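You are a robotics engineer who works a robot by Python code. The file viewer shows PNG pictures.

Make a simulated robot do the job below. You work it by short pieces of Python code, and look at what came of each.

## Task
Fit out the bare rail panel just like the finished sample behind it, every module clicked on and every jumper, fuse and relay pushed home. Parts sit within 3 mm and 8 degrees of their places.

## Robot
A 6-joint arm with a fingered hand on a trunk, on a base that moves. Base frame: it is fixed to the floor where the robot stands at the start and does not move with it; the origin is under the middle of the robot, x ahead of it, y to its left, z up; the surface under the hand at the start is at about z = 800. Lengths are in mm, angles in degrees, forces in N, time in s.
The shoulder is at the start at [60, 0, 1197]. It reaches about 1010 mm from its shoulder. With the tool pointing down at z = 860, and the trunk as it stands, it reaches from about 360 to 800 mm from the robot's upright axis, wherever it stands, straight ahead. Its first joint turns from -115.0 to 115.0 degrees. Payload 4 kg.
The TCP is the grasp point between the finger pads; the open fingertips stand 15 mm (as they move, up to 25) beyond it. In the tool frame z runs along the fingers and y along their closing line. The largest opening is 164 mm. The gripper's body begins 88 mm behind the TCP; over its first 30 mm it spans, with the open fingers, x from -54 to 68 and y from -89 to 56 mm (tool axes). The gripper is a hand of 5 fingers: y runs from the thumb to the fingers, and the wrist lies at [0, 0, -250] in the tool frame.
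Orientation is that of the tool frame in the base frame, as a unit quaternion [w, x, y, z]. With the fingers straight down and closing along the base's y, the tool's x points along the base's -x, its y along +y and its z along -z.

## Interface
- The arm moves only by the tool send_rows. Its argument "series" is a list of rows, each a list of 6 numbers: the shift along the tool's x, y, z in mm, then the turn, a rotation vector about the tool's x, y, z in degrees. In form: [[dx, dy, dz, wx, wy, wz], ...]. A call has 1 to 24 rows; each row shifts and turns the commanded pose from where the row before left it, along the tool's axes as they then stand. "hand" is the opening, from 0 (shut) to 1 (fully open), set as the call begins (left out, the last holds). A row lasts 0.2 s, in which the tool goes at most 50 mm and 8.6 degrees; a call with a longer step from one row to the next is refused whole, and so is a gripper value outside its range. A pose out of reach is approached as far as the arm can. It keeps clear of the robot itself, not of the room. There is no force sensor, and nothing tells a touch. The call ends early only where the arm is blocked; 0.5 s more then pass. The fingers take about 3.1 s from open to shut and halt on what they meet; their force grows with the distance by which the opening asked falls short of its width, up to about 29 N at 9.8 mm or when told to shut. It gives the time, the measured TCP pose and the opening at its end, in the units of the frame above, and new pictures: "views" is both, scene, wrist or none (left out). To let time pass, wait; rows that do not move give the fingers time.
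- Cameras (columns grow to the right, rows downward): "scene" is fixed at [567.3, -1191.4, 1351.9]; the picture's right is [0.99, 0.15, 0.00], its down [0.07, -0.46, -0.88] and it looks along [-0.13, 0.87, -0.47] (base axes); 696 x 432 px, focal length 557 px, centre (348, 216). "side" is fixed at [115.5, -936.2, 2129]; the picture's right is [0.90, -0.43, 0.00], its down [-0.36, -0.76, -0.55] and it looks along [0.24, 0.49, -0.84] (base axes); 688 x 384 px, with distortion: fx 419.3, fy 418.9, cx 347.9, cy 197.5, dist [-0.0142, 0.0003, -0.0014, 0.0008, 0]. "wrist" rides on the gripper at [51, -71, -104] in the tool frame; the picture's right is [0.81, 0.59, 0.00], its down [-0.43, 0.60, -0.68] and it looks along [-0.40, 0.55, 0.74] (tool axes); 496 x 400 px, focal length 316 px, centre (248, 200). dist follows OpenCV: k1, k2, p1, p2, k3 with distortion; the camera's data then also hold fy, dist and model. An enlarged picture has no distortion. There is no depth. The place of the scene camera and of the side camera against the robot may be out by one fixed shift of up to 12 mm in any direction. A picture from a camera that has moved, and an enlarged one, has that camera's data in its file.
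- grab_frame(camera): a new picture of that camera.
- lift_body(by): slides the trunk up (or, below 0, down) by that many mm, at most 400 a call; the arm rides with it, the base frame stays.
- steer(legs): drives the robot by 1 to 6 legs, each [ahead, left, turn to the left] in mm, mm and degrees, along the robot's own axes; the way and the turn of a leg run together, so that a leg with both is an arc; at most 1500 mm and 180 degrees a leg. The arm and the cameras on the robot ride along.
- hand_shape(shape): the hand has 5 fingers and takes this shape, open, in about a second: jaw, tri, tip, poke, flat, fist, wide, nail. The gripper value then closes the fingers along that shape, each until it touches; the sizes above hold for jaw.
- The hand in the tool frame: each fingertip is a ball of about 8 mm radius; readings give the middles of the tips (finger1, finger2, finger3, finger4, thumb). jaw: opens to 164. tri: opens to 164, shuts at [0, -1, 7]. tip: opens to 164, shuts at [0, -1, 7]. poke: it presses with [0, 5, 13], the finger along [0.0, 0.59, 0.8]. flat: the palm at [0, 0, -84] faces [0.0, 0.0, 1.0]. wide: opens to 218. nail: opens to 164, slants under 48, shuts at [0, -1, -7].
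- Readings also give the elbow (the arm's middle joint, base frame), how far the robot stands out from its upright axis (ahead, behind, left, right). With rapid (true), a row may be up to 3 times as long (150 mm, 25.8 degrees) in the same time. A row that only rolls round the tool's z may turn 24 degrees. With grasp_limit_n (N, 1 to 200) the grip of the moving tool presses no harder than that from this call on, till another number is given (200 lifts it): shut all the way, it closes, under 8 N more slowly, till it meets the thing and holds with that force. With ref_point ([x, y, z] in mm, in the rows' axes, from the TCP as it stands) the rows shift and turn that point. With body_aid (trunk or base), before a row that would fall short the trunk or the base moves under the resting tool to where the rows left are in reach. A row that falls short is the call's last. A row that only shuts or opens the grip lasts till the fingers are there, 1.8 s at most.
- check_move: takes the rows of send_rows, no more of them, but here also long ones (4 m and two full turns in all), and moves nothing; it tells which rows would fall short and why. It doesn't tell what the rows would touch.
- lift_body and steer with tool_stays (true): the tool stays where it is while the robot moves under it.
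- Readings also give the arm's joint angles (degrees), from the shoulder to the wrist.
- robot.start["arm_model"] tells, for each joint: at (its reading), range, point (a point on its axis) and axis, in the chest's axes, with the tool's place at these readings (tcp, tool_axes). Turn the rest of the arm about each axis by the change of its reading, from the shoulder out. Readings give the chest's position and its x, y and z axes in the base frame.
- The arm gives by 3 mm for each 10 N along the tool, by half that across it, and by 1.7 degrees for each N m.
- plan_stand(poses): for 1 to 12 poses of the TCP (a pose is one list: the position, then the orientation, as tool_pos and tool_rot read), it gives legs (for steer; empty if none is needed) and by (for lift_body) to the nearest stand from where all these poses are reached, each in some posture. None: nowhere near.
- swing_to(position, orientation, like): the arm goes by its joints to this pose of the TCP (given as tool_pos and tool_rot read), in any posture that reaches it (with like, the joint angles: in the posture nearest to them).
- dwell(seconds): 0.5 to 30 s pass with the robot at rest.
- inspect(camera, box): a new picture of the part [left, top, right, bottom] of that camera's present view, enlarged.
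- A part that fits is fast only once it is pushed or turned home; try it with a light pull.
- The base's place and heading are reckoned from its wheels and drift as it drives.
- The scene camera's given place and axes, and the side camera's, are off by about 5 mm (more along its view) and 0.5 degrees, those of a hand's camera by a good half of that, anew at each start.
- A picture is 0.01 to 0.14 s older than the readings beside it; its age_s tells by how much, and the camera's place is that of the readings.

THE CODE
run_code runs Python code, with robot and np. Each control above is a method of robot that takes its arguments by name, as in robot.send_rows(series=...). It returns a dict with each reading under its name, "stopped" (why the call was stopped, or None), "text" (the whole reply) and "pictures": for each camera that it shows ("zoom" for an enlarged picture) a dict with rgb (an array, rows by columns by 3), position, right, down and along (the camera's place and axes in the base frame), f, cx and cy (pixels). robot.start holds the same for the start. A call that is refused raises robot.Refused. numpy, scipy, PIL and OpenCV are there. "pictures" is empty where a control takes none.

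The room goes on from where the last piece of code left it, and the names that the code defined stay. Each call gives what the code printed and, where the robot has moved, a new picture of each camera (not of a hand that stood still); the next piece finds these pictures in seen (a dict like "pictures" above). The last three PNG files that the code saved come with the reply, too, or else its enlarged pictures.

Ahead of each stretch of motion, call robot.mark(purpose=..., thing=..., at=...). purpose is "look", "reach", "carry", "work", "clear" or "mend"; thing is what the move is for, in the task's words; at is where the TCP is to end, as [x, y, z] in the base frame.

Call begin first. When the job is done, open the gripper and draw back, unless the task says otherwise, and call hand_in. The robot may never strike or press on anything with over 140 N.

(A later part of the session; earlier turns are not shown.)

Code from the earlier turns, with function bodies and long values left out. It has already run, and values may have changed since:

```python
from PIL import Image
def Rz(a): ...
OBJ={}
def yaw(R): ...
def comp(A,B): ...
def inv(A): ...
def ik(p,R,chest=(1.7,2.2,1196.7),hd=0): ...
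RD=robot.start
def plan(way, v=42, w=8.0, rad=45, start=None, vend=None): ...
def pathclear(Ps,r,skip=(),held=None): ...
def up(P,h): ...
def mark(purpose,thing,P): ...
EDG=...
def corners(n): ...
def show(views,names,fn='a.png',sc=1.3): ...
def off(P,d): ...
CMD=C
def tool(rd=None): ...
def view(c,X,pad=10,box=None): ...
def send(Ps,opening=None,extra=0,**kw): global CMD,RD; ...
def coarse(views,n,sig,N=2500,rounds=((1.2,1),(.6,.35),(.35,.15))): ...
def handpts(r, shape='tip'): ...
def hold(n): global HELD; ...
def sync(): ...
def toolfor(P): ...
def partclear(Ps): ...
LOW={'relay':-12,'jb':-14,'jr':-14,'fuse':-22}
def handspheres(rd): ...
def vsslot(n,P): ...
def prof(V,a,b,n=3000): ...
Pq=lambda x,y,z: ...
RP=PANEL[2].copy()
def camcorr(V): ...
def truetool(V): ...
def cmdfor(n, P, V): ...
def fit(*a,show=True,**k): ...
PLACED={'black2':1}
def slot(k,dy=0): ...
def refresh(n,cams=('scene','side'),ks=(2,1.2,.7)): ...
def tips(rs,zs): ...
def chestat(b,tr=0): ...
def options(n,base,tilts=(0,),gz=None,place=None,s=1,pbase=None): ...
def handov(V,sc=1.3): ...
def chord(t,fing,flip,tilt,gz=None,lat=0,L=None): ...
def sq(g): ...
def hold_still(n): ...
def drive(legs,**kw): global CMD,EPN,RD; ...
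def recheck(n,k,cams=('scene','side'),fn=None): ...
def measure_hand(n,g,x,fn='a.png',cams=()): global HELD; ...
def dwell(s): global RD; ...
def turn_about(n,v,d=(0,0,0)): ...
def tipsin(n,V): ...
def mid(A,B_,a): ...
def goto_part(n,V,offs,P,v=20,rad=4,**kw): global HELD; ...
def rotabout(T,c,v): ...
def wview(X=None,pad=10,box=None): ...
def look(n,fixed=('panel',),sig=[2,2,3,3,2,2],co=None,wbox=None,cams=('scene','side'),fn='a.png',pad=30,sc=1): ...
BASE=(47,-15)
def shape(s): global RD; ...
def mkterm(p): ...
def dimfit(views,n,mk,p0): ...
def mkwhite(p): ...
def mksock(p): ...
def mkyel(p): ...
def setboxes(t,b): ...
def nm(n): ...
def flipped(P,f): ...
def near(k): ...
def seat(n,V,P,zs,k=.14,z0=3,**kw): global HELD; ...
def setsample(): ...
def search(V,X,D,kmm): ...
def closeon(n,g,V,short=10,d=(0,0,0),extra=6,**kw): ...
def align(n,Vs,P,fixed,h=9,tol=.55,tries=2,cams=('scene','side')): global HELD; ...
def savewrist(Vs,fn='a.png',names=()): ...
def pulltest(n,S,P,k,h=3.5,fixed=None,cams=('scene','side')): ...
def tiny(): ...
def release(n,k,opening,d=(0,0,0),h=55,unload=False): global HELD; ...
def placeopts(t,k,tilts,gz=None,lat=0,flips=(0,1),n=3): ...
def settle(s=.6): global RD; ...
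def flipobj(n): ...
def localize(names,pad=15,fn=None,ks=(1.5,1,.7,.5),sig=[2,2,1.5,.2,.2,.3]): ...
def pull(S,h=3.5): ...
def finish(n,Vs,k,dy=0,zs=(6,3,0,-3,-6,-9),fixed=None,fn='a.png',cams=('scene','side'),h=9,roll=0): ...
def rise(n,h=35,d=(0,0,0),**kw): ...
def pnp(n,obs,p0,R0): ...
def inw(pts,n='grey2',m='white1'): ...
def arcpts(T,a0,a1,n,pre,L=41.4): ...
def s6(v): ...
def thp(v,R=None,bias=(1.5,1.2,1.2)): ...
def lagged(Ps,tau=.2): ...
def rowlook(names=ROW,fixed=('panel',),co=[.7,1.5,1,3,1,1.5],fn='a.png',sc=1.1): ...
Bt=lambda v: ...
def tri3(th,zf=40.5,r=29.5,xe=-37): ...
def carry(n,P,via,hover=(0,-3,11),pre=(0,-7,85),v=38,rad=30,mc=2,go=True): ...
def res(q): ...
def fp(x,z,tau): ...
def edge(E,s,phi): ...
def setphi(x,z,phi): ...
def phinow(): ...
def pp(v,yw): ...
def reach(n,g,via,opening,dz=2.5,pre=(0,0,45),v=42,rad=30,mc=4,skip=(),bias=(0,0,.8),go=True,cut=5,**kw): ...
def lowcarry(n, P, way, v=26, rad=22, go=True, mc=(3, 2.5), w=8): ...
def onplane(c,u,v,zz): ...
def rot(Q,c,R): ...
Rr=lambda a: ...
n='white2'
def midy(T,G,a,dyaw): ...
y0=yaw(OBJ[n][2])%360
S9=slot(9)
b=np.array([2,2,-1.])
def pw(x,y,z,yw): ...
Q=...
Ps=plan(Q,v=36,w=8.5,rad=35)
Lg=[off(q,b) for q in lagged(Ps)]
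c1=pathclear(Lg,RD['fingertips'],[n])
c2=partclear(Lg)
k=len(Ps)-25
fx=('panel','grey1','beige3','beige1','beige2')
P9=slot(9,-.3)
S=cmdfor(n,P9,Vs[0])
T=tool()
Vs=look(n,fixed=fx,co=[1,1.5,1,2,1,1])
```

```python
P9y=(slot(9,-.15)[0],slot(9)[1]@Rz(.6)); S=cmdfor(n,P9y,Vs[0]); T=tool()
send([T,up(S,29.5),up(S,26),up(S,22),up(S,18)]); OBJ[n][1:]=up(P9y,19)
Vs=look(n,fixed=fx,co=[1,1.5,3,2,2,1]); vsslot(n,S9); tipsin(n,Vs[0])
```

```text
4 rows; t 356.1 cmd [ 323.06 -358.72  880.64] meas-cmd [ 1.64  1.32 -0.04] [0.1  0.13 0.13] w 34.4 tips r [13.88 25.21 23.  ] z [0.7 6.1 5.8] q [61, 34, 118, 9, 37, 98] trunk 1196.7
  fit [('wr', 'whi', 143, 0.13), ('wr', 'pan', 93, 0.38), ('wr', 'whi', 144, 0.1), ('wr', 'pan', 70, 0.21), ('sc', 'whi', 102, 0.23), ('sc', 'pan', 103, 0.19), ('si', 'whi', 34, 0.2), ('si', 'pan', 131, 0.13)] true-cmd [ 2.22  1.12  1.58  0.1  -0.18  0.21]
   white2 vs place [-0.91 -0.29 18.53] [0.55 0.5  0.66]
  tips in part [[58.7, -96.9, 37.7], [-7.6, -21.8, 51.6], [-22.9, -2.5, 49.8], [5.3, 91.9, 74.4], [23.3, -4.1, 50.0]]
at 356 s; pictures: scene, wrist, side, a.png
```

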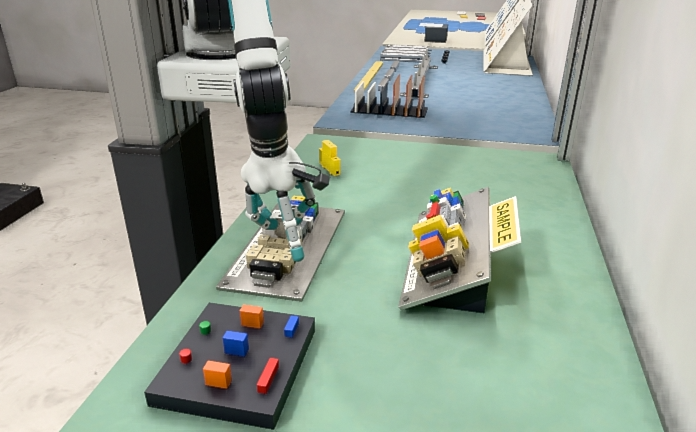

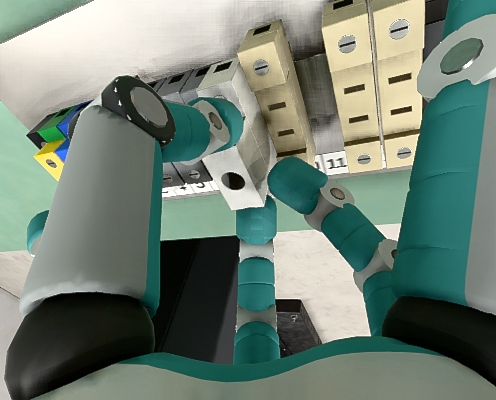

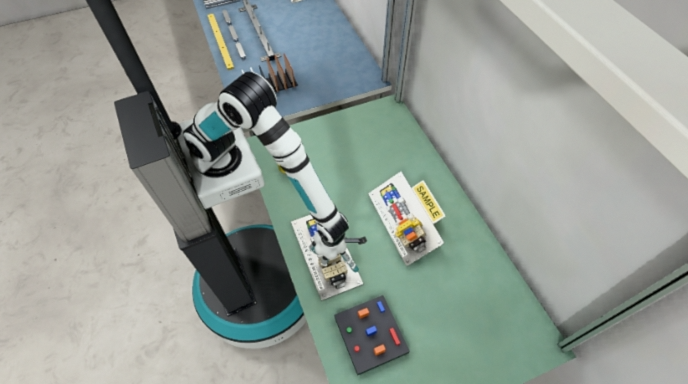

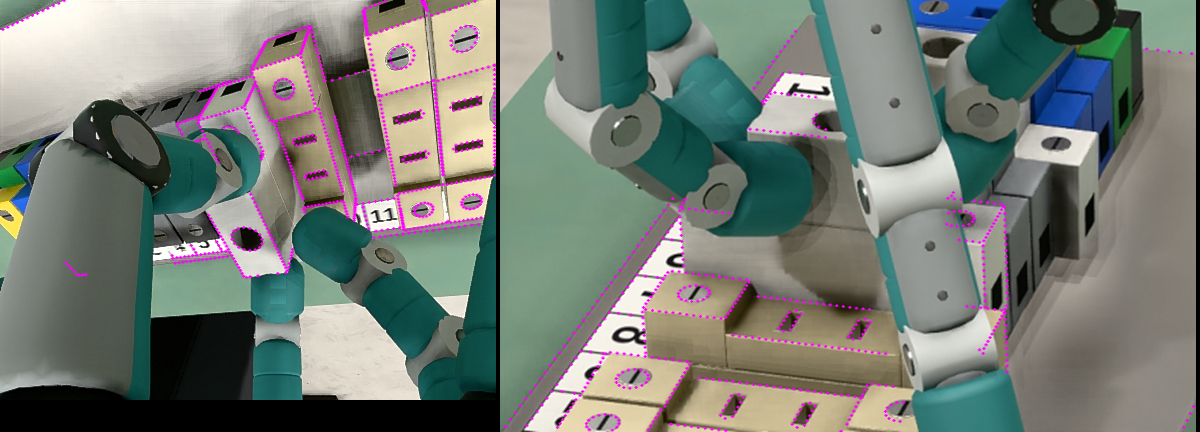

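```python
Vs,p,e=align(n,Vs,P9y,fx,h=9,tries=1)
S=seat(n,Vs[0],P9y,(6,3,0,-3,-6,-9)); Vs=look(n,fixed=fx,co=[1,1,2,2,2,1]); p,e=vsslot(n,S9); tipsin(n,Vs[0])
```

```text
2 rows; t 356.9 cmd [ 323.47 -358.12  871.23] meas-cmd [ 1.03  2.82 -0.03] [0.16 0.15 0.05] w 34.4 tips r [13.88 25.21 23.  ] z [0.7 6.1 5.8] q [61, 34, 119, 9, 35, 97] trunk 1196.7
  fit [('wr', 'whi', 137, 0.12), ('wr', 'pan', 92, 0.38), ('wr', 'whi', 135, 0.1), ('wr', 'pan', 69, 0.15), ('sc', 'whi', 96, 0.14), ('sc', 'pan', 111, 0.21), ('si', 'whi', 27, 0.1), ('si', 'pan', 125, 0.1)] true-cmd [ 2.49  2.18  1.09  0.16 -0.12  0.21]
   white2 vs place [ 0.21 -0.06  8.72] [-1.06  0.21  0.25]
8 rows; t 359.0 cmd [ 323.12 -357.06  853.32] meas-cmd [ 0.58 -0.24  6.18] [-0.01 -0.11 -0.07] w 35.2 tips r [13.88 25.43 22.41] z [0.7 5.6 4.3] q [62, 37, 117, 11, 35, 96] trunk 1197.0
  fit [('wr', 'whi', 124, 0.1), ('wr', 'pan', 79, 0.22), ('wr', 'whi', 122, 0.1), ('wr', 'pan', 62, 0.44), ('sc', 'whi', 42, 0.16), ('sc', 'pan', 94, 0.18), ('si', 'pan', 121, 0.11)] true-cmd [ 3.15 -1.    7.85  1.18 -0.1   0.13]
   white2 vs place [-0.5   0.76  2.15] [2.24 0.93 1.14]
  tips in part [[57.9, -97.8, 34.6], [-7.5, -21.7, 47.2], [-22.8, -2.3, 45.6], [6.6, 91.8, 70.0], [23.1, -5.4, 47.4]]
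at 359 s; pictures: scene, wrist, side, a.png
```

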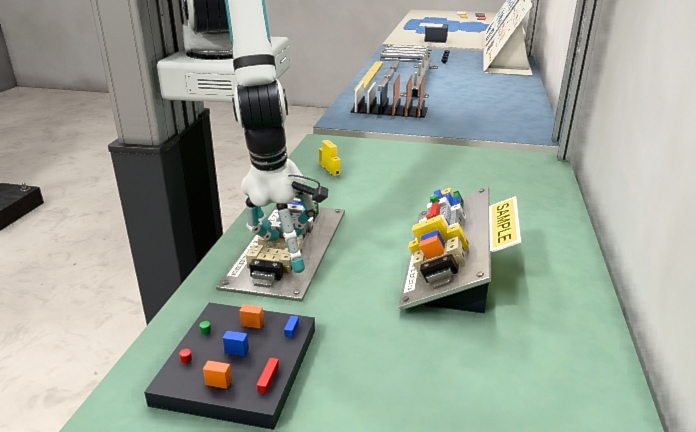

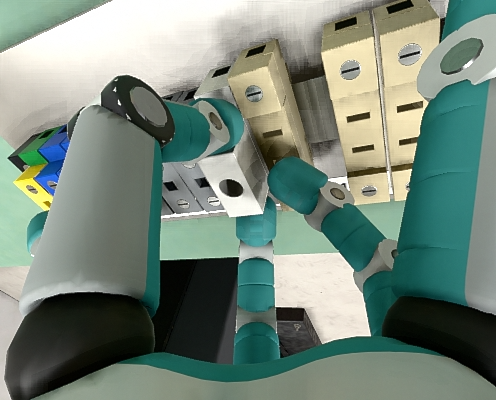

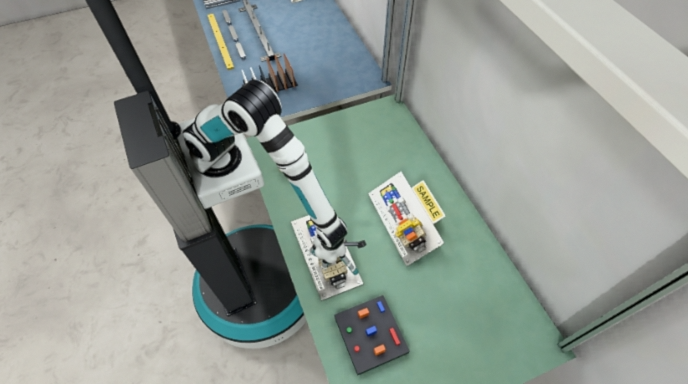

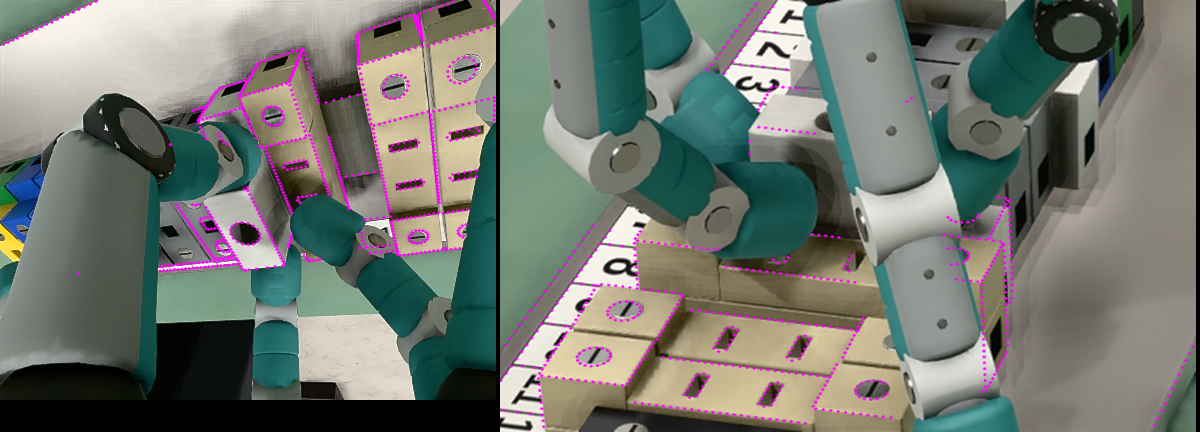

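```python
T=tool(); send([T,off(T,RP@[0,.5,0]),off(T,RP@[0,1,-1.5]),off(T,RP@[0,1.5,-3.5]),off(T,RP@[0,1.8,-5])],grasp_limit_n=17)
OBJ[n][1:]=[S9[0]+[0,0,.5],S9[1].copy()]; Vs=look(n,fixed=fx,co=[1,1,2,2,2,1]); p,e=vsslot(n,S9); tipsin(n,Vs[0])
```

```text
4 rows; t 360.3 cmd [ 323.23 -355.27  848.32] meas-cmd [ 2.07 -0.53  8.08] [-0.01 -0.1  -0.23] w 35.7 tips r [10.19 26.55 20.31] z [-1.   4.9  4.6] q [62, 37, 117, 11, 35, 96] trunk 1197.0
  fit [('wr', 'whi', 129, 0.12), ('wr', 'pan', 79, 0.24), ('wr', 'whi', 129, 0.11), ('wr', 'pan', 52, 0.65), ('sc', 'whi', 36, 0.11), ('sc', 'pan', 92, 0.18), ('si', 'pan', 120, 0.11)] true-cmd [ 4.96 -1.59 10.53  0.86 -0.54  0.24]
   white2 vs place [-0.48  0.81  1.88] [2.14 0.52 1.23]
  tips in part [[60.2, -96.8, 32.9], [-3.7, -17.6, 47.5], [-22.2, -2.8, 43.8], [8.7, 92.9, 67.5], [23.0, -3.8, 45.1]]
at 360 s; pictures: scene, wrist, side, a.png
```

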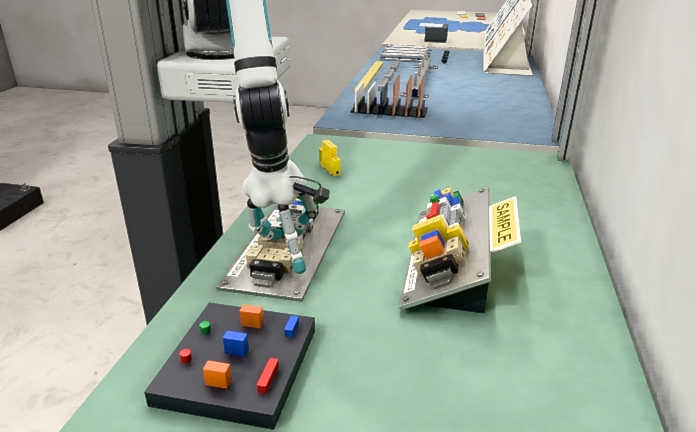

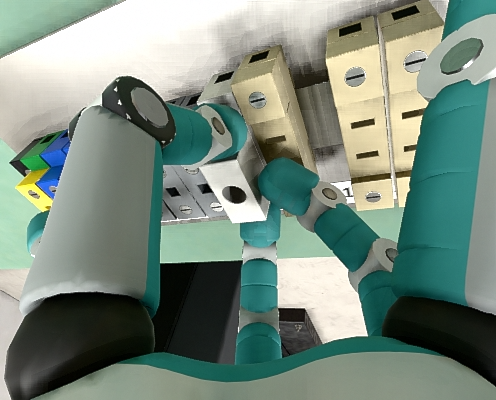

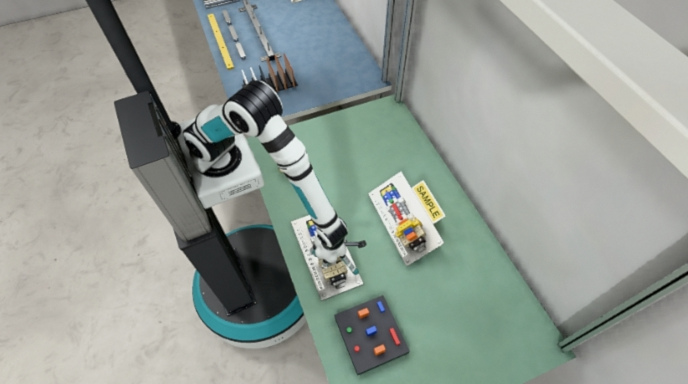

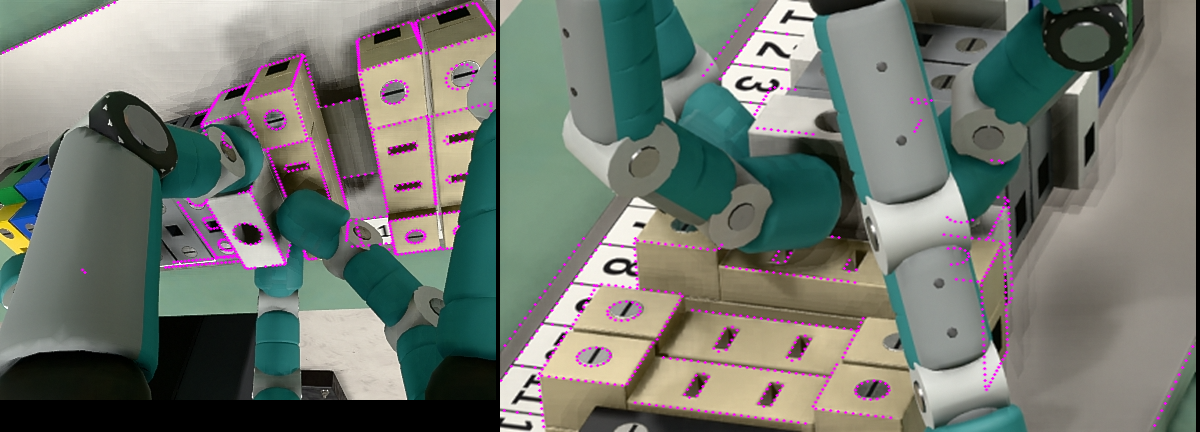

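```python
T=tool(); send([T,off(T,RP@[0,-.7,4]),off(T,RP@[0,-1.3,7.5])],grasp_limit_n=12.5)
NN=['white2','grey1','beige3','beige1','beige2']; X=np.vstack([corners(m) for m in NN])
W=wview(box=[0,0,496,400]); Wz=wview(box=[170,20,350,230]); Sc=view('scene',X,10); Sd=view('side',X,10)
fit([W],{},['beige3','beige2','grey3','panel'],camsig=[2,2,2.5,.15,.15,.15],ks=(3.5,3,2,1.2,.7),show='r'); Wz['cam']=W['cam']; print(camcorr(W))
OBJ[n][1:]=[S9[0]+[0,0,1],S9[1].copy()]; coarse([Wz,Sc,Sd],n,[1,1,2,2,2,1],N=5000)
fit([W,Wz,Sc,Sd],{m:[.7,1,1.5,2,1.5,1] for m in NN},['panel'],camsig=[1,1,1,.1,.1,.1],ks=(1,.7,.5),show='r')
for m in NN: vsslot(m,slot(PLACED.get(m,9)))
print(camcorr(W)); tipsin(n,W)
show([Wz],[n,'beige3','grey1'],'a.png',2); z=robot.inspect(camera='scene',box=[270,215,320,260]); Image.fromarray(z['pictures']['zoom']['rgb']).save('b.png')
```

```text
2 rows; t 361.1 cmd [ 323.15 -356.56  855.82] meas-cmd [2.35 0.16 2.38] [-0.08 -0.18 -0.24] w 34.7 tips r [11.92 26.71 21.82] z [0.8 5.9 4.6] q [62, 37, 118, 11, 35, 96] trunk 1197.3
 resid [(wrist, beige3, 206, 0.2), (wrist, beige2, 126, 0.21), (wrist, grey3, 81, 0.22), (wrist, panel, 82, 0.19)]
[ 4.21  1.03  2.49 -0.07 -0.23 -0.19]
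 resid [(wrist, white2, 124, 0.07), (wrist, grey1, 69, 0.18), (wrist, beige3, 212, 0.15), (wrist, beige1, 245, 0.17), (wrist, beige2, 173, 0.17), (wrist, panel, 77, 0.12), (wrist, white2, 124, 0.08), (wrist, grey1, 71, 0.14), (wrist, beige3, 206, 0.08), (wrist, beige1, 205, 0.13), (wrist, beige2, 26, 0.08), (wrist, panel, 59, 0.2), (scene, white2, 63, 0.15), (scene, grey1, 5, 0.06), (scene, beige3, 143, 0.25), (scene, beige1, 152, 0.08), (scene, beige2, 232, 0.12), (scene, panel, 214, 0.26), (side, white2, 13, 0.58), (side, beige3, 91, 0.14), (side, beige1, 193, 0.1), (side, beige2, 254, 0.13), (side, panel, 301, 0.2)]
   white2 vs place [-0.52  0.61 -0.27] [0.52 0.29 0.74]
   grey1 vs place [-1.17  0.16 -0.23] [0.43 0.17 1.99]
   beige3 vs place [ 0.02  0.03 -0.02] [0.27 0.2  0.1 ]
   beige1 vs place [-0.02 -0.35  0.32] [ 0.83 -0.1   0.15]
   beige2 vs place [-0.2  -0.41  0.07] [2.08 0.03 0.44]
[ 4.27  0.83  2.57 -0.08 -0.24 -0.19]
  tips in part [[59.6, -96.6, 32.7], [-4.4, -19.3, 46.6], [-22.7, -2.1, 44.6], [8.3, 92.7, 70.0], [23.8, -3.0, 46.5]]
at 361 s; pictures: scene, wrist, side, a.png, b.png
```

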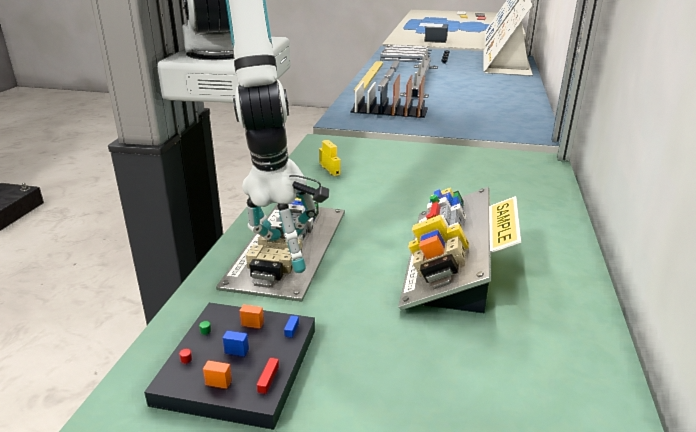

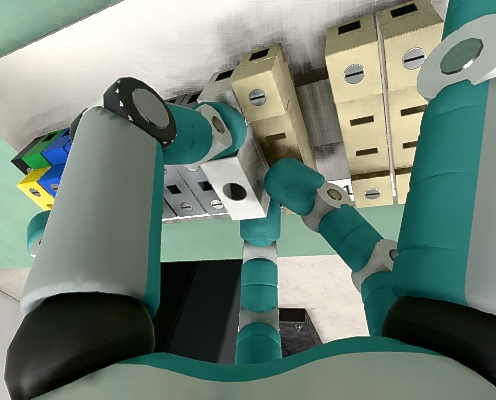

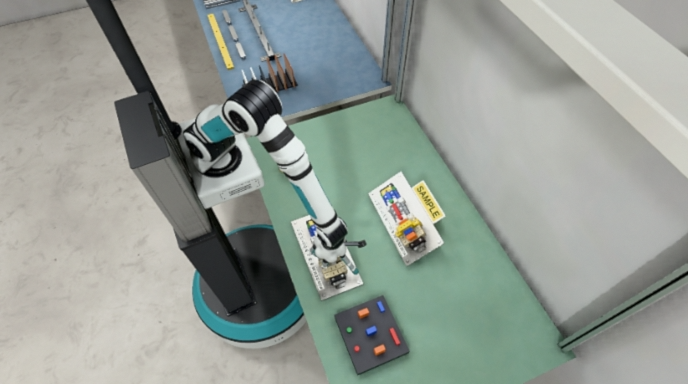

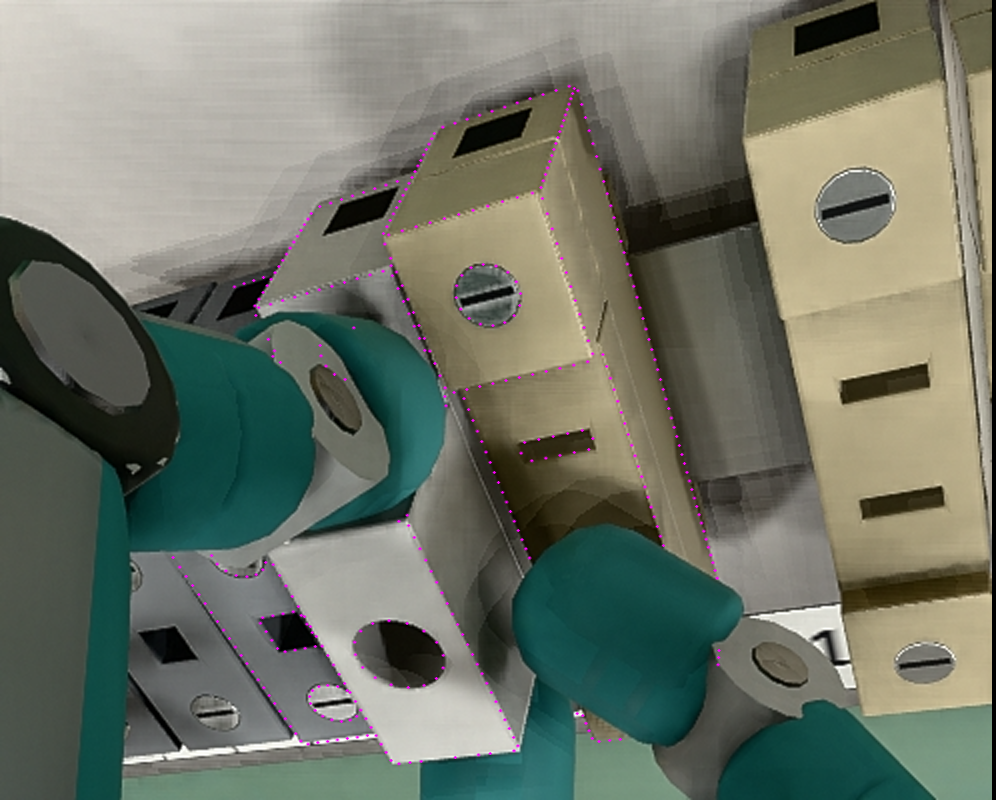

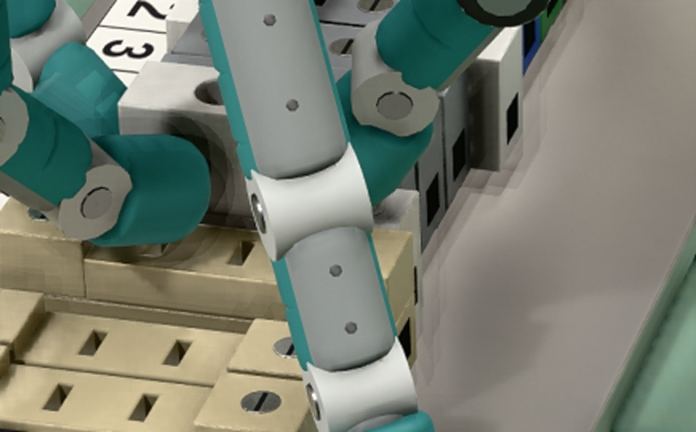

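```python
T=tool(); send([T,off(T,RP@[-.7,-.3,1.8]),off(T,RP@[-1,-.4,3.3])])
fx=('panel','beige3','beige1','beige2'); Vs=look(n,fixed=fx,co=[.7,.7,1.5,1.5,1.5,1],fn=None); p,e=vsslot(n,S9); tipsin(n,Vs[0])
if abs(p[2])<.8: release(n,9,46)
tiny()
```

```text
2 rows; t 362.0 cmd [ 322.13 -356.9   859.12] meas-cmd [ 2.77 -0.1  -0.32] [-0.08 -0.18 -0.24] w 33.3 tips r [13.01 25.75 21.51] z [1.7 7.  5.1] q [62, 36, 118, 11, 35, 96] trunk 1197.4
  fit [('wr', 'whi', 120, 0.09), ('wr', 'pan', 57, 0.2), ('wr', 'whi', 124, 0.09), ('wr', 'pan', 45, 0.2), ('sc', 'whi', 33, 0.36), ('sc', 'pan', 110, 0.15), ('si', 'pan', 134, 0.13)] true-cmd [ 1.82  0.84  0.94  0.17  0.34 -0.11]
   white2 vs place [-2.88 -0.47  0.86] [0.   0.29 1.03]
  tips in part [[58.0, -96.5, 31.5], [-7.0, -19.1, 46.1], [-23.0, -2.1, 44.2], [7.8, 92.5, 71.7], [22.5, -3.4, 46.2]]
at 362 s; pictures: scene, wrist, side, z.png
```

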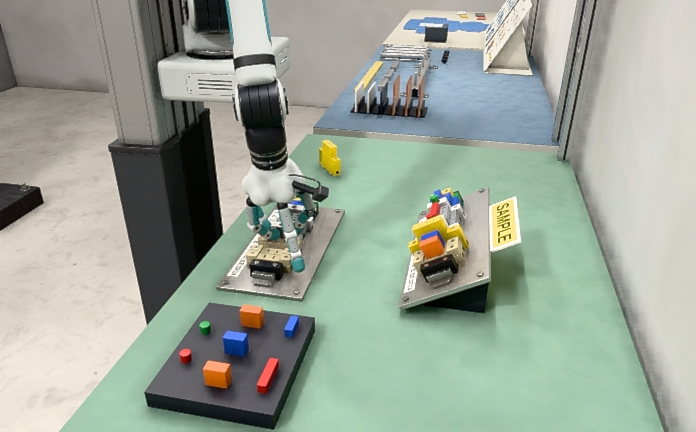

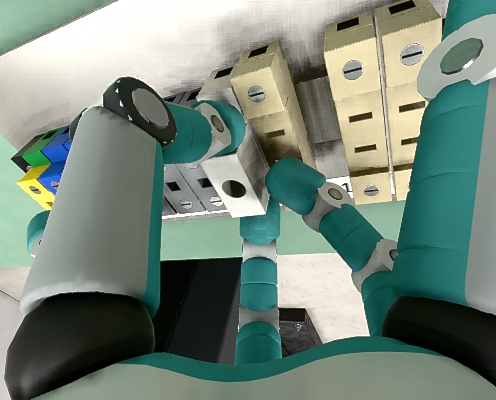

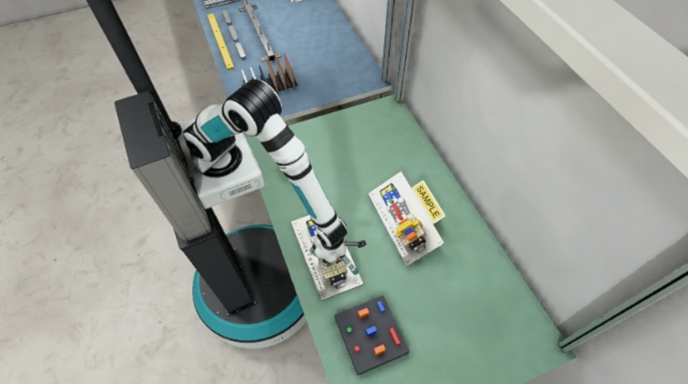

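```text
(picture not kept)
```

```python
def look2(n,k,refs=('beige3','beige2','grey3','panel'),free=(),wbox=None,co=[1,1,2,2,2,1],P=None,fn='a.png',sc=1.2):
    X=np.vstack([corners(m) for m in (n,)+tuple(free)]); W=wview(box=[0,0,496,400]); Wz=wview(X,8,wbox); Sc=view('scene',X,15); Sd=view('side',X,15)
    d=np.array(RD['tool_pos'])-CMD[0]+[1.7,.8,.8]-camcorr(W)[:3]; W['cam']=(W['cam'][0]+d*.7,W['cam'][1])
    fit([W],{},list(refs),camsig=[2,2,2,.12,.12,.12],ks=(2.5,2,1.2,.7),show=False); Wz['cam']=W['cam']
    if P is not None: OBJ[n][1:]=[P[0].copy(),P[1].copy()]
    if co is not None: coarse([Wz,Sc,Sd],n,co,N=4000)
    fit([W,Wz,Sc,Sd],{m:[1,1,1.5,2,1.5,1.5] for m in (n,)+tuple(free)},[r for r in refs if r not in free],camsig=[1,1,1,.1,.1,.1],ks=(1,.7,.5),show=False)
    print('  true-cmd',camcorr(W))
    if fn: show([Wz,Sc],[n]+list(free)+[r for r in refs if r!='panel'],fn,sc)
    return [W,Wz,Sc,Sd]
Vs=look2(n,9,P=(S9[0]+[0,0,.3],S9[1])); p,e=vsslot(n,S9); tipsin(n,Vs[0])
```

```text
true-cmd [ 4.45  0.88  0.62 -0.11 -0.12 -0.2 ]
   white2 vs place [-1.02  0.89 -0.07] [0.87 0.68 1.17]
  tips in part [[58.3, -97.5, 34.8], [-6.6, -19.6, 46.9], [-22.5, -2.5, 44.5], [8.3, 92.4, 70.6], [23.0, -4.0, 47.2]]
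at 362 s; pictures: a.png
```

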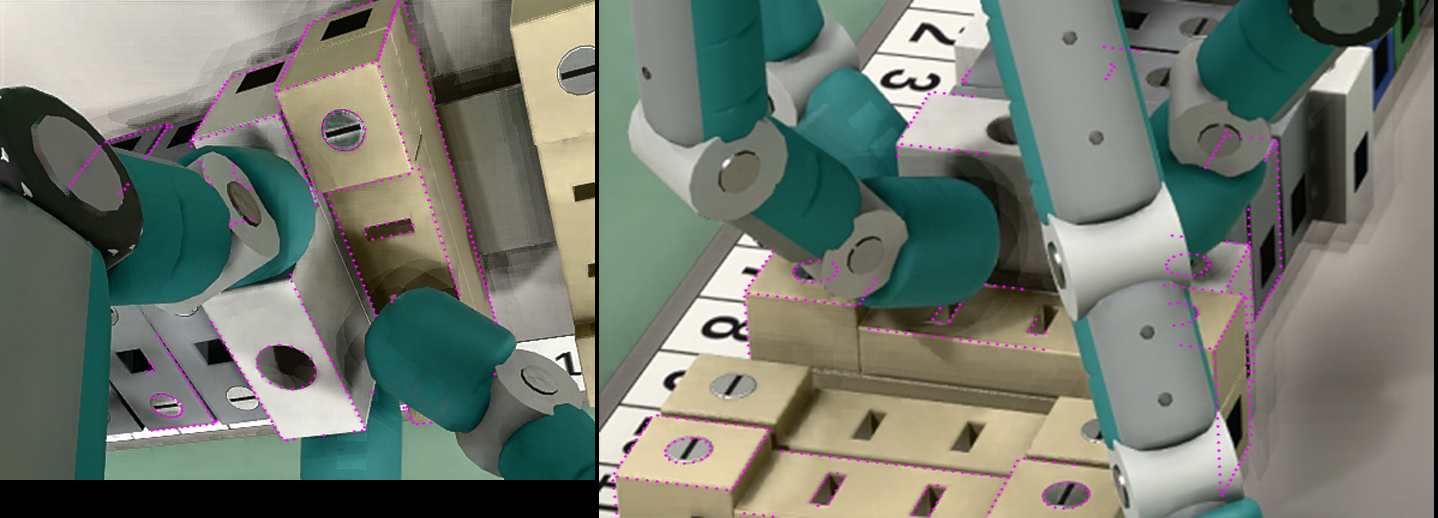

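```python
release(n,9,46)
print(EDG.keys(),{k:(OBJ[k][0],OBJ[k][1].round(1),round(yaw(OBJ[k][2]),1)) for k in OBJ if k not in PLACED},LOW)
def ins(k,z): return slot(k)[0]+[0,0,z],RP.copy()
def side(gz,yw,r=15,dy=0):
    R=Rz(yw)@np.array([[-1,0,0],[0,1,0],[0,0,-1.]]).T; return Rz(yw)@np.array([0,dy,0])+[0,0,gz+7],R,r,0
OBJ_=OBJ
tests={'o2':comp(OBJ['o2'][1:],chord('relay',3,0,10,22)[:2]),'o1f':comp(OBJ['o1'][1:],chord('relay',2,1,10,22)[:2]),'rbf':comp(OBJ['rb'][1:],chord('relay',2,1,6,22)[:2]),'r10':comp(ins(10,30),chord('relay',3,0,10,22)[:2]),'r13f':comp(ins(13,30),chord('relay',2,1,10,22)[:2]),'r12f':comp(ins(12,30),chord('relay',2,1,10,22)[:2]),
 'jb':comp((slot(3.5)[0]+[0,0,46],RP),side(10,90)[:2]),'jbhi':comp((slot(3.5)[0]+[0,0,100],RP),side(10,90)[:2]),'jr':comp((OBJ['jr'][1],RP),side(10,90)[:2]),'f5':comp(ins(5,54),side(10,90)[:2]),'yel':comp(OBJ['yel'][1:],chord('yel',3,1,0,65)[:2]),'yel2':comp(OBJ['yel'][1:],chord('yel',3,0,0,65)[:2]),'y11':comp(slot(11),chord('yel',3,1,0,65)[:2]),'y11b':comp(slot(11),chord('yel',3,0,0,65)[:2])}
for B in [BASE,np.array([-20,-110,0.]),np.array([-50,-150,0.]),np.array([-70,-220,0.])]:
    print(B); print('  ',{k:(lambda q:(q[0][[0,2,3,4,5]].astype(int).tolist(),q[1]))(ik(*v,chestat(B))) for k,v in tests.items()})
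tiny()
```

```text
3 rows; t 363.9 cmd [ 322.13 -356.9   859.12] meas-cmd [1.07 0.8  0.98] [-0.1  -0.04 -0.06] w 46.2 tips r [27.21 30.96 30.5 ] z [5.4 7.4 7.4] q [62, 36, 118, 11, 35, 96] trunk 1197.5
dict_keys(['term', 'white', 'yel', 'black', 'sock', 'relay', 'jb', 'jr', 'fuse', 'panel']) {'yel': ('yel', array([338.7,  49.1, 800. ]), np.float64(124.8)), 'o1': ('relay', array([ 340.7, -580. ,  825.8]), np.float64(-3.5)), 'rb': ('relay', array([ 337.1, -639.7,  825.7]), np.float64(-3.3)), 'o2': ('relay', array([ 333.3, -699.7,  825.9]), np.float64(-3.6)), 'jb': ('jb', array([ 400.3, -583.5,  825.9]), np.float64(86.6)), 'jr': ('jr', array([ 394.3, -683.4,  826.5]), np.float64(86.6)), 'fg': ('fuse', array([ 279.1, -606.2,  825.8]), np.float64(-3.5)), 'fr': ('fuse', array([ 275.4, -666.1,  825.9]), np.float64(-3.5))} {'relay': -12, 'jb': -14, 'jr': -14, 'fuse': -22}
(47, -15)
   {'o2': ([73, 20, 3, 81, 92], 14.2), 'o1f': ([65, 94, -10, 29, 145], 0.0), 'rbf': ([69, 77, -4, 41, 135], 0.0), 'r10': ([62, 117, 9, 35, 96], 0.0), 'r13f': ([58, 125, -23, 15, 164], 0.0), 'r12f': ([57, 127, -25, 14, 169], 0.0), 'jb': ([46, 141, 0, 15, 137], 0.0), 'jbhi': ([46, 142, 0, 24, 137], 0.0), 'jr': ([67, 41, 0, 63, 117], 0.0), 'f5': ([50, 138, 0, 18, 134], 0.0), 'yel': ([-14, 147, 0, 14, -129], 41.2), 'yel2': ([-16, 147, 0, 13, 53], 25.7), 'y11': ([59, 125, 0, 25, -73], 0.0), 'y11b': ([61, 121, 0, 27, 105], 0.0)}
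[ -20. -110.    0.]
   {'o2': ([66, 53, 5, 66, 97], 0.0), 'o1f': ([54, 104, -16, 25, 161], 0.0), 'rbf': ([59, 91, -6, 34, 147], 0.0), 'r10': ([48, 124, 14, 30, 105], 0.0), 'r13f': ([45, 129, -17, 16, 172], 18.0), 'r12f': ([43, 131, -16, 15, 172], 22.0), 'jb': ([26, 141, 0, 15, 158], 0.0), 'jbhi': ([26, 142, 0, 24, 158], 0.0), 'jr': ([58, 64, 0, 51, 125], 0.0), 'f5': ([30, 139, 0, 17, 154], 0.0), 'yel': ([-28, 140, 0, 15, -115], 0.0), 'yel2': ([-28, 137, 0, 17, 65], 0.0), 'y11': ([43, 130, 0, 22, -57], 0.0), 'y11b': ([45, 128, 0, 23, 120], 0.0)}
[ -50. -150.    0.]
   {'o2': ([62, 62, 6, 62, 100], 0.0), 'o1f': ([49, 107, -18, 24, 168], 0.0), 'rbf': ([54, 95, -7, 32, 153], 0.0), 'r10': ([41, 126, 16, 29, 110], 0.0), 'r13f': ([39, 130, -11, 16, 172], 28.6), 'r12f': ([37, 131, -10, 15, 172], 32.5), 'jb': ([17, 139, 0, 16, 167], 0.0), 'jbhi': ([17, 140, 0, 25, 166], 0.0), 'jr': ([54, 70, 0, 49, 129], 0.0), 'f5': ([22, 138, 0, 18, 162], 0.0), 'yel': ([-31, 132, 0, 19, -112], 0.0), 'yel2': ([-31, 129, 0, 22, 68], 0.0), 'y11': ([35, 131, 0, 22, -50], 0.0), 'y11b': ([38, 129, 0, 23, 128], 0.0)}
[ -70. -220.    0.]
   {'o2': ([58, 78, 7, 54, 103], 0.0), 'o1f': ([43, 113, -15, 22, 172], 12.4), 'rbf': ([48, 104, -9, 28, 161], 0.0), 'r10': ([31, 130, 21, 26, 115], 0.0), 'r13f': ([31, 134, -4, 14, 172], 44.3), 'r12f': ([21, 134, -35, 17, -146], 0.0), 'jb': ([6, 138, 5, 17, 172], 8.3), 'jbhi': ([7, 139, 4, 25, 172], 11.1), 'jr': ([49, 82, 0, 43, 134], 0.0), 'f5': ([10, 138, 2, 18, 172], 3.0), 'yel': ([-38, 123, 0, 25, -105], 0.0), 'yel2': ([-37, 119, 0, 27, 75], 0.0), 'y11': ([25, 134, 0, 20, -39], 0.0), 'y11b': ([28, 132, 0, 21, 138], 0.0)}
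at 364 s; pictures: scene, wrist, side, z.png
```

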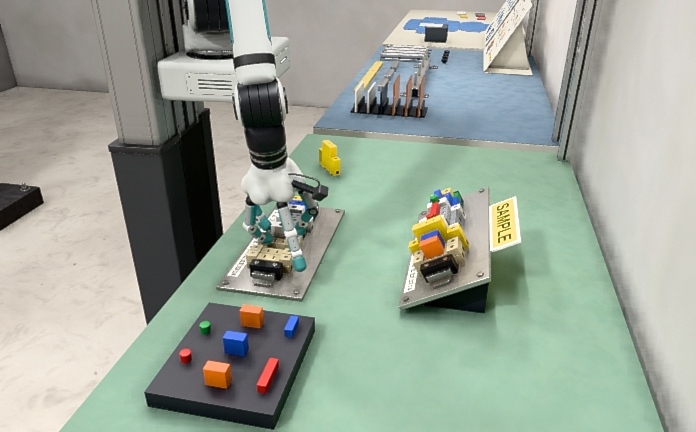

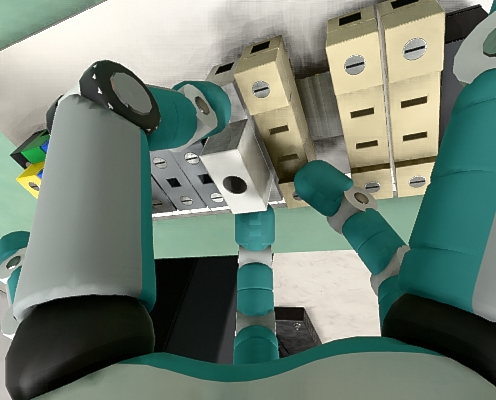

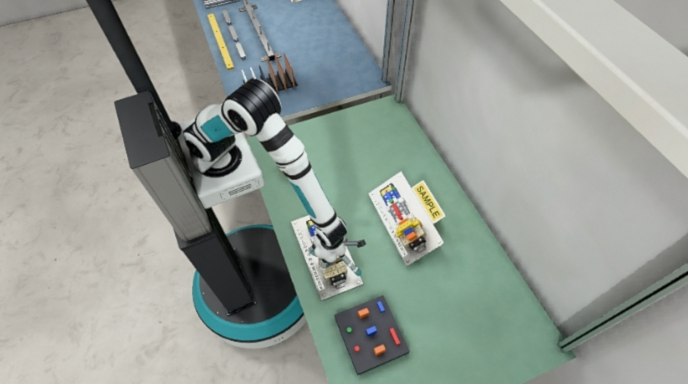

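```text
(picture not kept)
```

```python
n='rb'; g=side(21,180,15.2,1.7)
T=tool(); rise('white2',24)
G=reach(n,g,[(0,-10,36)],33,pre=(0,0,50),bias=(1.5,1,.5),cut=2); settle()
V,x=localize([n,'o1','o2'],fn='a.png'); tipsin(n,V)
NN=['white2','grey1','grey3','grey2','white1','blue1','blue2','earth','black2','beige3','beige1','beige2','black1']
def rowcheck(NN=NN,fn='b.png',reset=False):
    X=np.vstack([corners(m) for m in NN]); c=X.mean(0); A=X[X[:,1]>c[1]-15]; B=X[X[:,1]<c[1]+15]
    Vs=[view(cm,Y,10) for cm in('scene','side') for Y in(A,B)]
    if reset:
        for m in NN: OBJ[m][1:]=[a.copy() for a in slot(PLACED[m])]
    fit(Vs,{m:[.5,1,.7,1.5,1,1] for m in NN},['panel'],ks=(1.2,.9,.7,.5),show=False)
    for m in NN: vsslot(m,slot(PLACED[m]))
    if fn: show(Vs[:2],NN,fn,1.1)
rowcheck(reset=True)
```

```text
2 rows; t 364.8 cmd [ 322.13 -356.9   883.12] meas-cmd [0.17 1.8  0.28] [-0.1  -0.05  0.03] w 46.5 tips r [33.12 30.96 30.5 ] z [7.8 7.4 7.4] q [62, 33, 119, 10, 37, 96] trunk 1197.4
14 hand [(13.6, 'o2', 'f3t', 30), (15.4, 'tray', 'f2t', 30), (16.0, 'o1', 'tht', 25)] target [(3.6, 'rb', 'f3t', 26)] q4 [10, 6, 2, 0, 0, 0] q5 [38, 45, 48, 52, 52, 51] q6 [97, 87, 65, 41, 23, 23] ikerr 0.0
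13 rows; t 367.7 cmd [ 335.47 -642.44  855.67] meas-cmd [-0.37  2.84 -1.17] [0.12 0.11 0.27] w 32.7 tips r [24.89 24.5  24.  ] z [6.9 6.8 6.4] q [70, 61, 67, 0, 51, 22] trunk 1197.5
 resid [(wrist, rb, 130, 0.35), (wrist, o1, 117, 0.14), (wrist, o2, 74, 0.1)]
  true-cmd [ 2.31  3.64 -0.49  0.05  0.08  0.1 ] yaw -3.1
  tips in part [[113.2, 37.3, 38.6], [15.0, -19.3, 22.6], [-13.4, -19.1, 22.7], [-111.8, 37.5, 39.7], [0.5, 25.0, 23.1]]
   white2 vs place [-0.18  0.18 -0.08] [ 0.14 -0.19  0.41]
   grey1 vs place [-0.4   0.03 -0.14] [ 0.18 -0.27  1.28]
   grey3 vs place [-0.06 -0.67 -0.04] [-0.35  0.03  0.32]
   grey2 vs place [ 0.3  -0.59  0.19] [-0.21 -0.25 -0.84]
   white1 vs place [-0.11 -0.07 -0.06] [ 0.68  1.11 -0.21]
   blue1 vs place [-0.14 -0.98 -0.65] [-0.37 -0.2  -0.18]
   blue2 vs place [-0.32 -0.14 -0.52] [ 0.03  0.12 -0.37]
   earth vs place [-0.18 -0.45 -0.3 ] [-0.26  0.08 -0.47]
   black2 vs place [-0.32 -0.45 -0.6 ] [-0.27  0.55 -0.29]
   beige3 vs place [-0.05 -0.05  0.1 ] [ 2.01 -0.21  0.14]
   beige1 vs place [-0.13 -0.26  0.21] [0.6  0.05 0.15]
   beige2 vs place [-0.09 -0.14 -0.21] [ 1.52 -0.24 -0.46]
   black1 vs place [-0.18  0.21 -0.25] [1.32 0.04 0.05]
at 368 s; pictures: scene, wrist, side, a.png, b.png
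```

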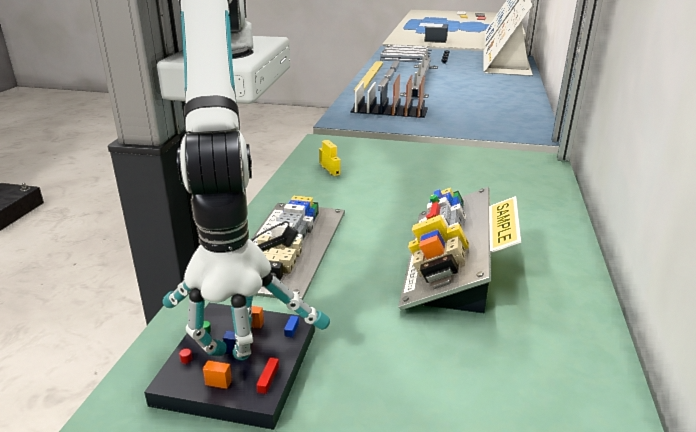

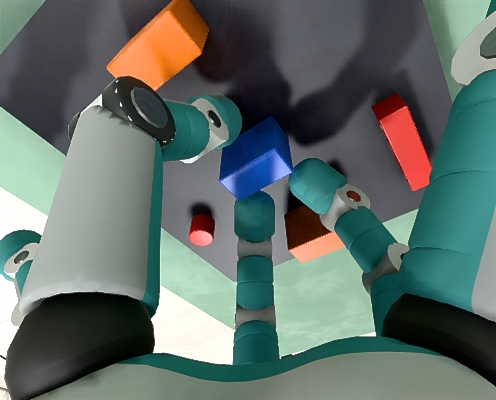

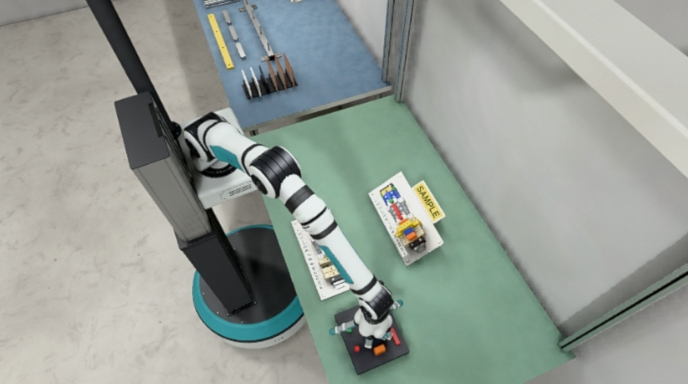

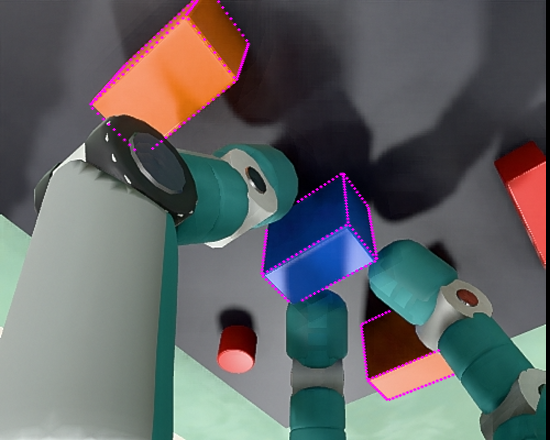

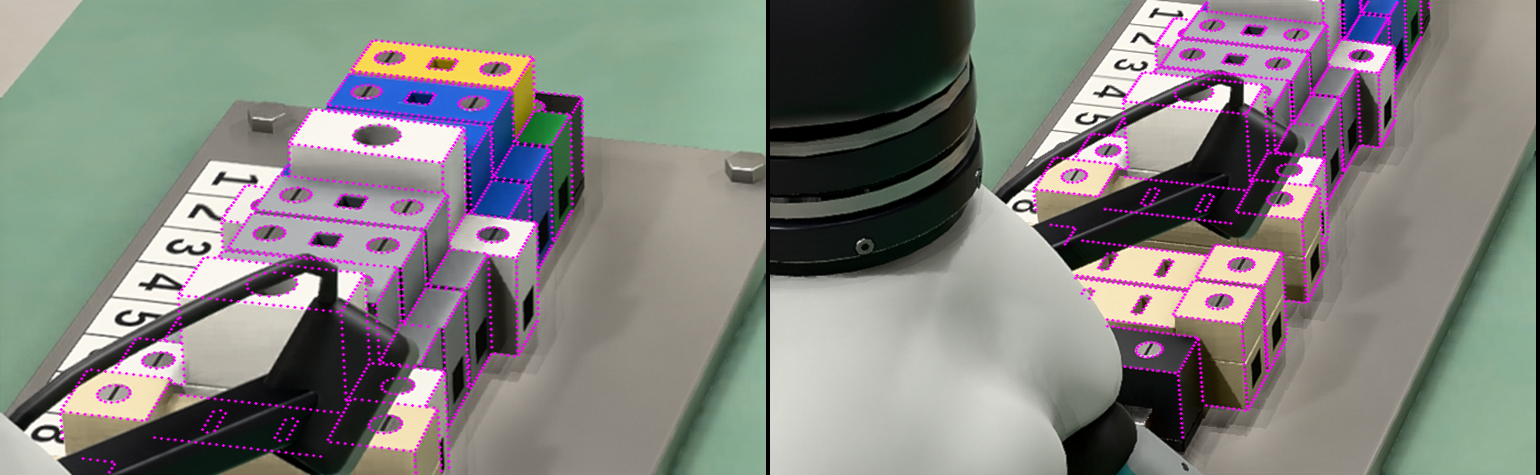

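```python
import inspect as _i, types as _t
out=[]
for k,v in list(globals().items()):
    if isinstance(v,_t.FunctionType) and not k.startswith('_'):
        try: out.append(k+str(_i.signature(v))[:150].replace('\n',' '))
        except Exception as e: pass
print('; '.join(out))
```

```text
save(p, name); zoom(cam, box, name, sc=1); least_squares(fun, x0, jac='2-point', bounds=(-inf, inf), method='trf', ftol=1e-08, xtol=1e-08, gtol=1e-08, x_scale=None, loss='linear', f_scale=1.0, diff_step=Non; nrm(z, u, v, sc=2); ray(c, n); tri(rays); onz(r, z); q2R(q); R2q(R); orth(R); campose(p); addtip(cam, n, rd, i, ep=0); epT(e); wristcam(tp, e, wm, dv=array([0., 0., 0., 0., 0., 0.])); prj(cam, X); BA(verbose=True); Z(c, z, u, v, h); vert(c, z, u, v, xy); quad(c, z, pts, h, name); nm(n); zp(p); T2(a, b); rows_to(p0, R0, p1, R1); Rz(a); Rv(v); uv(a); pose2(a, b, z=800); yaw(R); sbox(x0, x1, y0, y1, z0, z1); pbox(x0, x1, y0, y1, z0, z1); objboxes(n); sdf(b, X); handpts(r, shape='tip'); clear(p, R, r, skip=(), n=3, shape='tip'); chord(t, fing, flip, tilt, gz=None, lat=0, L=None); comp(A, B); inv(A); fk(q); ik(p, R, chest=(1.7, 2.2, 1196.7), hd=0); slot(k, dy=0); map_coordinates(input, coordinates, output=None, order=3, mode='constant', cval=0.0, prefilter=True); gaussian_filter(input, sigma, order=0, output=None, mode='reflect', cval=0.0, truncate=4.0, *, radius=None, axes=None); toW(p, R); toB(p, R); tool(rd=None); ang(Ra, Rb); plan(way, v=42, w=8.0, rad=45, start=None, vend=None); torows(Ps); pathclear(Ps, r, skip=(), held=None); status(); send(Ps, opening=None, extra=0, **kw); up(P, h); mark(purpose, thing, P); rect(l, w, z, cx=0, cy=0); circ(cx, cy, z, r, n=16); verts(l, w, z0, z1, cx=0, cy=0); stepped(l0, z1, l1, z2, w=17.2); getobj(n); samples(t, step=1.5); rayhit(o, X, c, R,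 h); handspheres(rd); visible(V, X, n); pix(V, X, cam=None); view(c, X, pad=10, box=None); corners(n); search(V, X, D, kmm); fit(*a, show=True, **k); overlay(V, names, sc=1.5); show(views, names, fn='a.png', sc=1.3); off(P, d); refine_circle(V, X, r=3.5, ks=(2.5, 1.5, 0.8, 0.5)); addwrist(key, pts); tipov(V, sc=2); fkrd(rd); cmdpose(n=8); mount(wm); shifted(x, P); coarse(views, n, sig, N=2500, rounds=((1.2, 1), (0.6, 0.35), (0.35, 0.15))); inhand(n, g); tealmask(V); rectify(V, p, R, ext=(70, 30), s=14, grid=True); setblack(w, l=54); hold(n); sync(); toolfor(P); partclear(Ps); vsslot(n, P); find_peaks(x, height=None, threshold=None, distance=None, prominence=None, width=None, wlen=None, rel_height=0.5, plateau_size=None); prof(V, a, b, n=3000); Pq(x, y, z); camcorr(V); truetool(V); cmdfor(n, P, V); look(n, fixed=('panel',), sig=[2, 2, 3, 3, 2, 2], co=None, wbox=None, cams=('scene', 'side'), fn='a.png', pad=30, sc=1); refresh(n, cams=('scene', 'side'), ks=(2, 1.2, 0.7)); tips(rs, zs); sq(g); chestat(b, tr=0); options(n, base, tilts=(0,), gz=None, place=None, s=1, pbase=None); handov(V, sc=1.3); hold_still(n); drive(legs, **kw); recheck(n, k, cams=('scene', 'side'), fn=None); localize(names, pad=15, fn=None, ks=(1.5, 1, 0.7, 0.5), sig=[2, 2, 1.5, 0.2, 0.2, 0.3]); closeon(n, g, V, short=10, d=(0, 0, 0), extra=6, **kw); measure_hand(n, g, x, fn='a.png', cams=()); dwell(s); turn_about(n, v, d=(0, 0, 0)); tipsin(n, V); mid(A, B_, a); goto_part(n, V, offs, P, v=20, rad=4, **kw); seat(n, V, P, zs, k=0.14, z0=3, **kw); rotabout(T, c, v); wview(X=None, pad=10, box=None); shape(s); mkterm(p); dimfit(views, n, mk, p0); mkwhite(p); mksock(p); mkyel(p); setboxes(t, b); flipped(P, f); carry(n, P, via, hover=(0, -3, 11), pre=(0, -7, 85), v=38, rad=30, mc=2, go=True); near(k); pull(S, h=3.5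); setsample(); release(n, k, opening, d=(0, 0, 0), h=55, unload=False); reach(n, g, via, opening, dz=2.5, pre=(0, 0, 45), v=42, rad=30, mc=4, skip=(), bias=(0, 0, 0.8), go=True, cut=5, **kw); align(n, Vs, P, fixed, h=9, tol=0.55, tries=2, cams=('scene', 'side')); savewrist(Vs, fn='a.png', names=()); pulltest(n, S, P, k, h=3.5, fixed=None, cams=('scene', 'side')); tiny(); placeopts(t, k, tilts, gz=None, lat=0, flips=(0, 1), n=3); settle(s=0.6); flipobj(n); finish(n, Vs, k, dy=0, zs=(6, 3, 0, -3, -6, -9), fixed=None, fn='a.png', cams=('scene', 'side'), h=9, roll=0); f(views, names, fn='a.png', sc=1.3); rise(n, h=35, d=(0, 0, 0), **kw); pnp(n, obs, p0, R0); inw(pts, n='grey2', m='white1'); arcpts(T, a0, a1, n, pre, L=41.4); s6(v); thp(v, R=None, bias=(1.5, 1.2, 1.2)); lagged(Ps, tau=0.2); rowlook(names=['white1', 'blue1', 'blue2', 'earth', 'black2'], fixed=('panel',), co=[0.7, 1.5, 1, 3, 1, 1.5], fn='a.png', sc=1.1); Bt(v); tri3(th, zf=40.5, r=29.5, xe=-37); res(q); fp(x, z, tau); edge(E, s, phi); setphi(x, z, phi); phinow(); pp(v, yw); lowcarry(n, P, way, v=26, rad=22, go=True, mc=(3, 2.5), w=8); onplane(c, u, v, zz); rot(Q, c, R); Rr(a); midy(T, G, a, dyaw); pw(x, y, z, yw); look2(n, k, refs=('beige3', 'beige2', 'grey3', 'panel'), free=(), wbox=None, co=[1, 1, 2, 2, 2, 1], P=None, fn='a.png', sc=1.2); ins(k, z); side(gz, yw, r=15, dy=0); rowcheck(NN=['white2', 'grey1', 'grey3', 'grey2', 'white1', 'blue1', 'blue2', 'earth', 'black2', 'beige3', 'beige1', 'beige2', 'black1'], fn='b.png', reset=Fa
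at 368 s; pictures: none, as the robot has not moved
```

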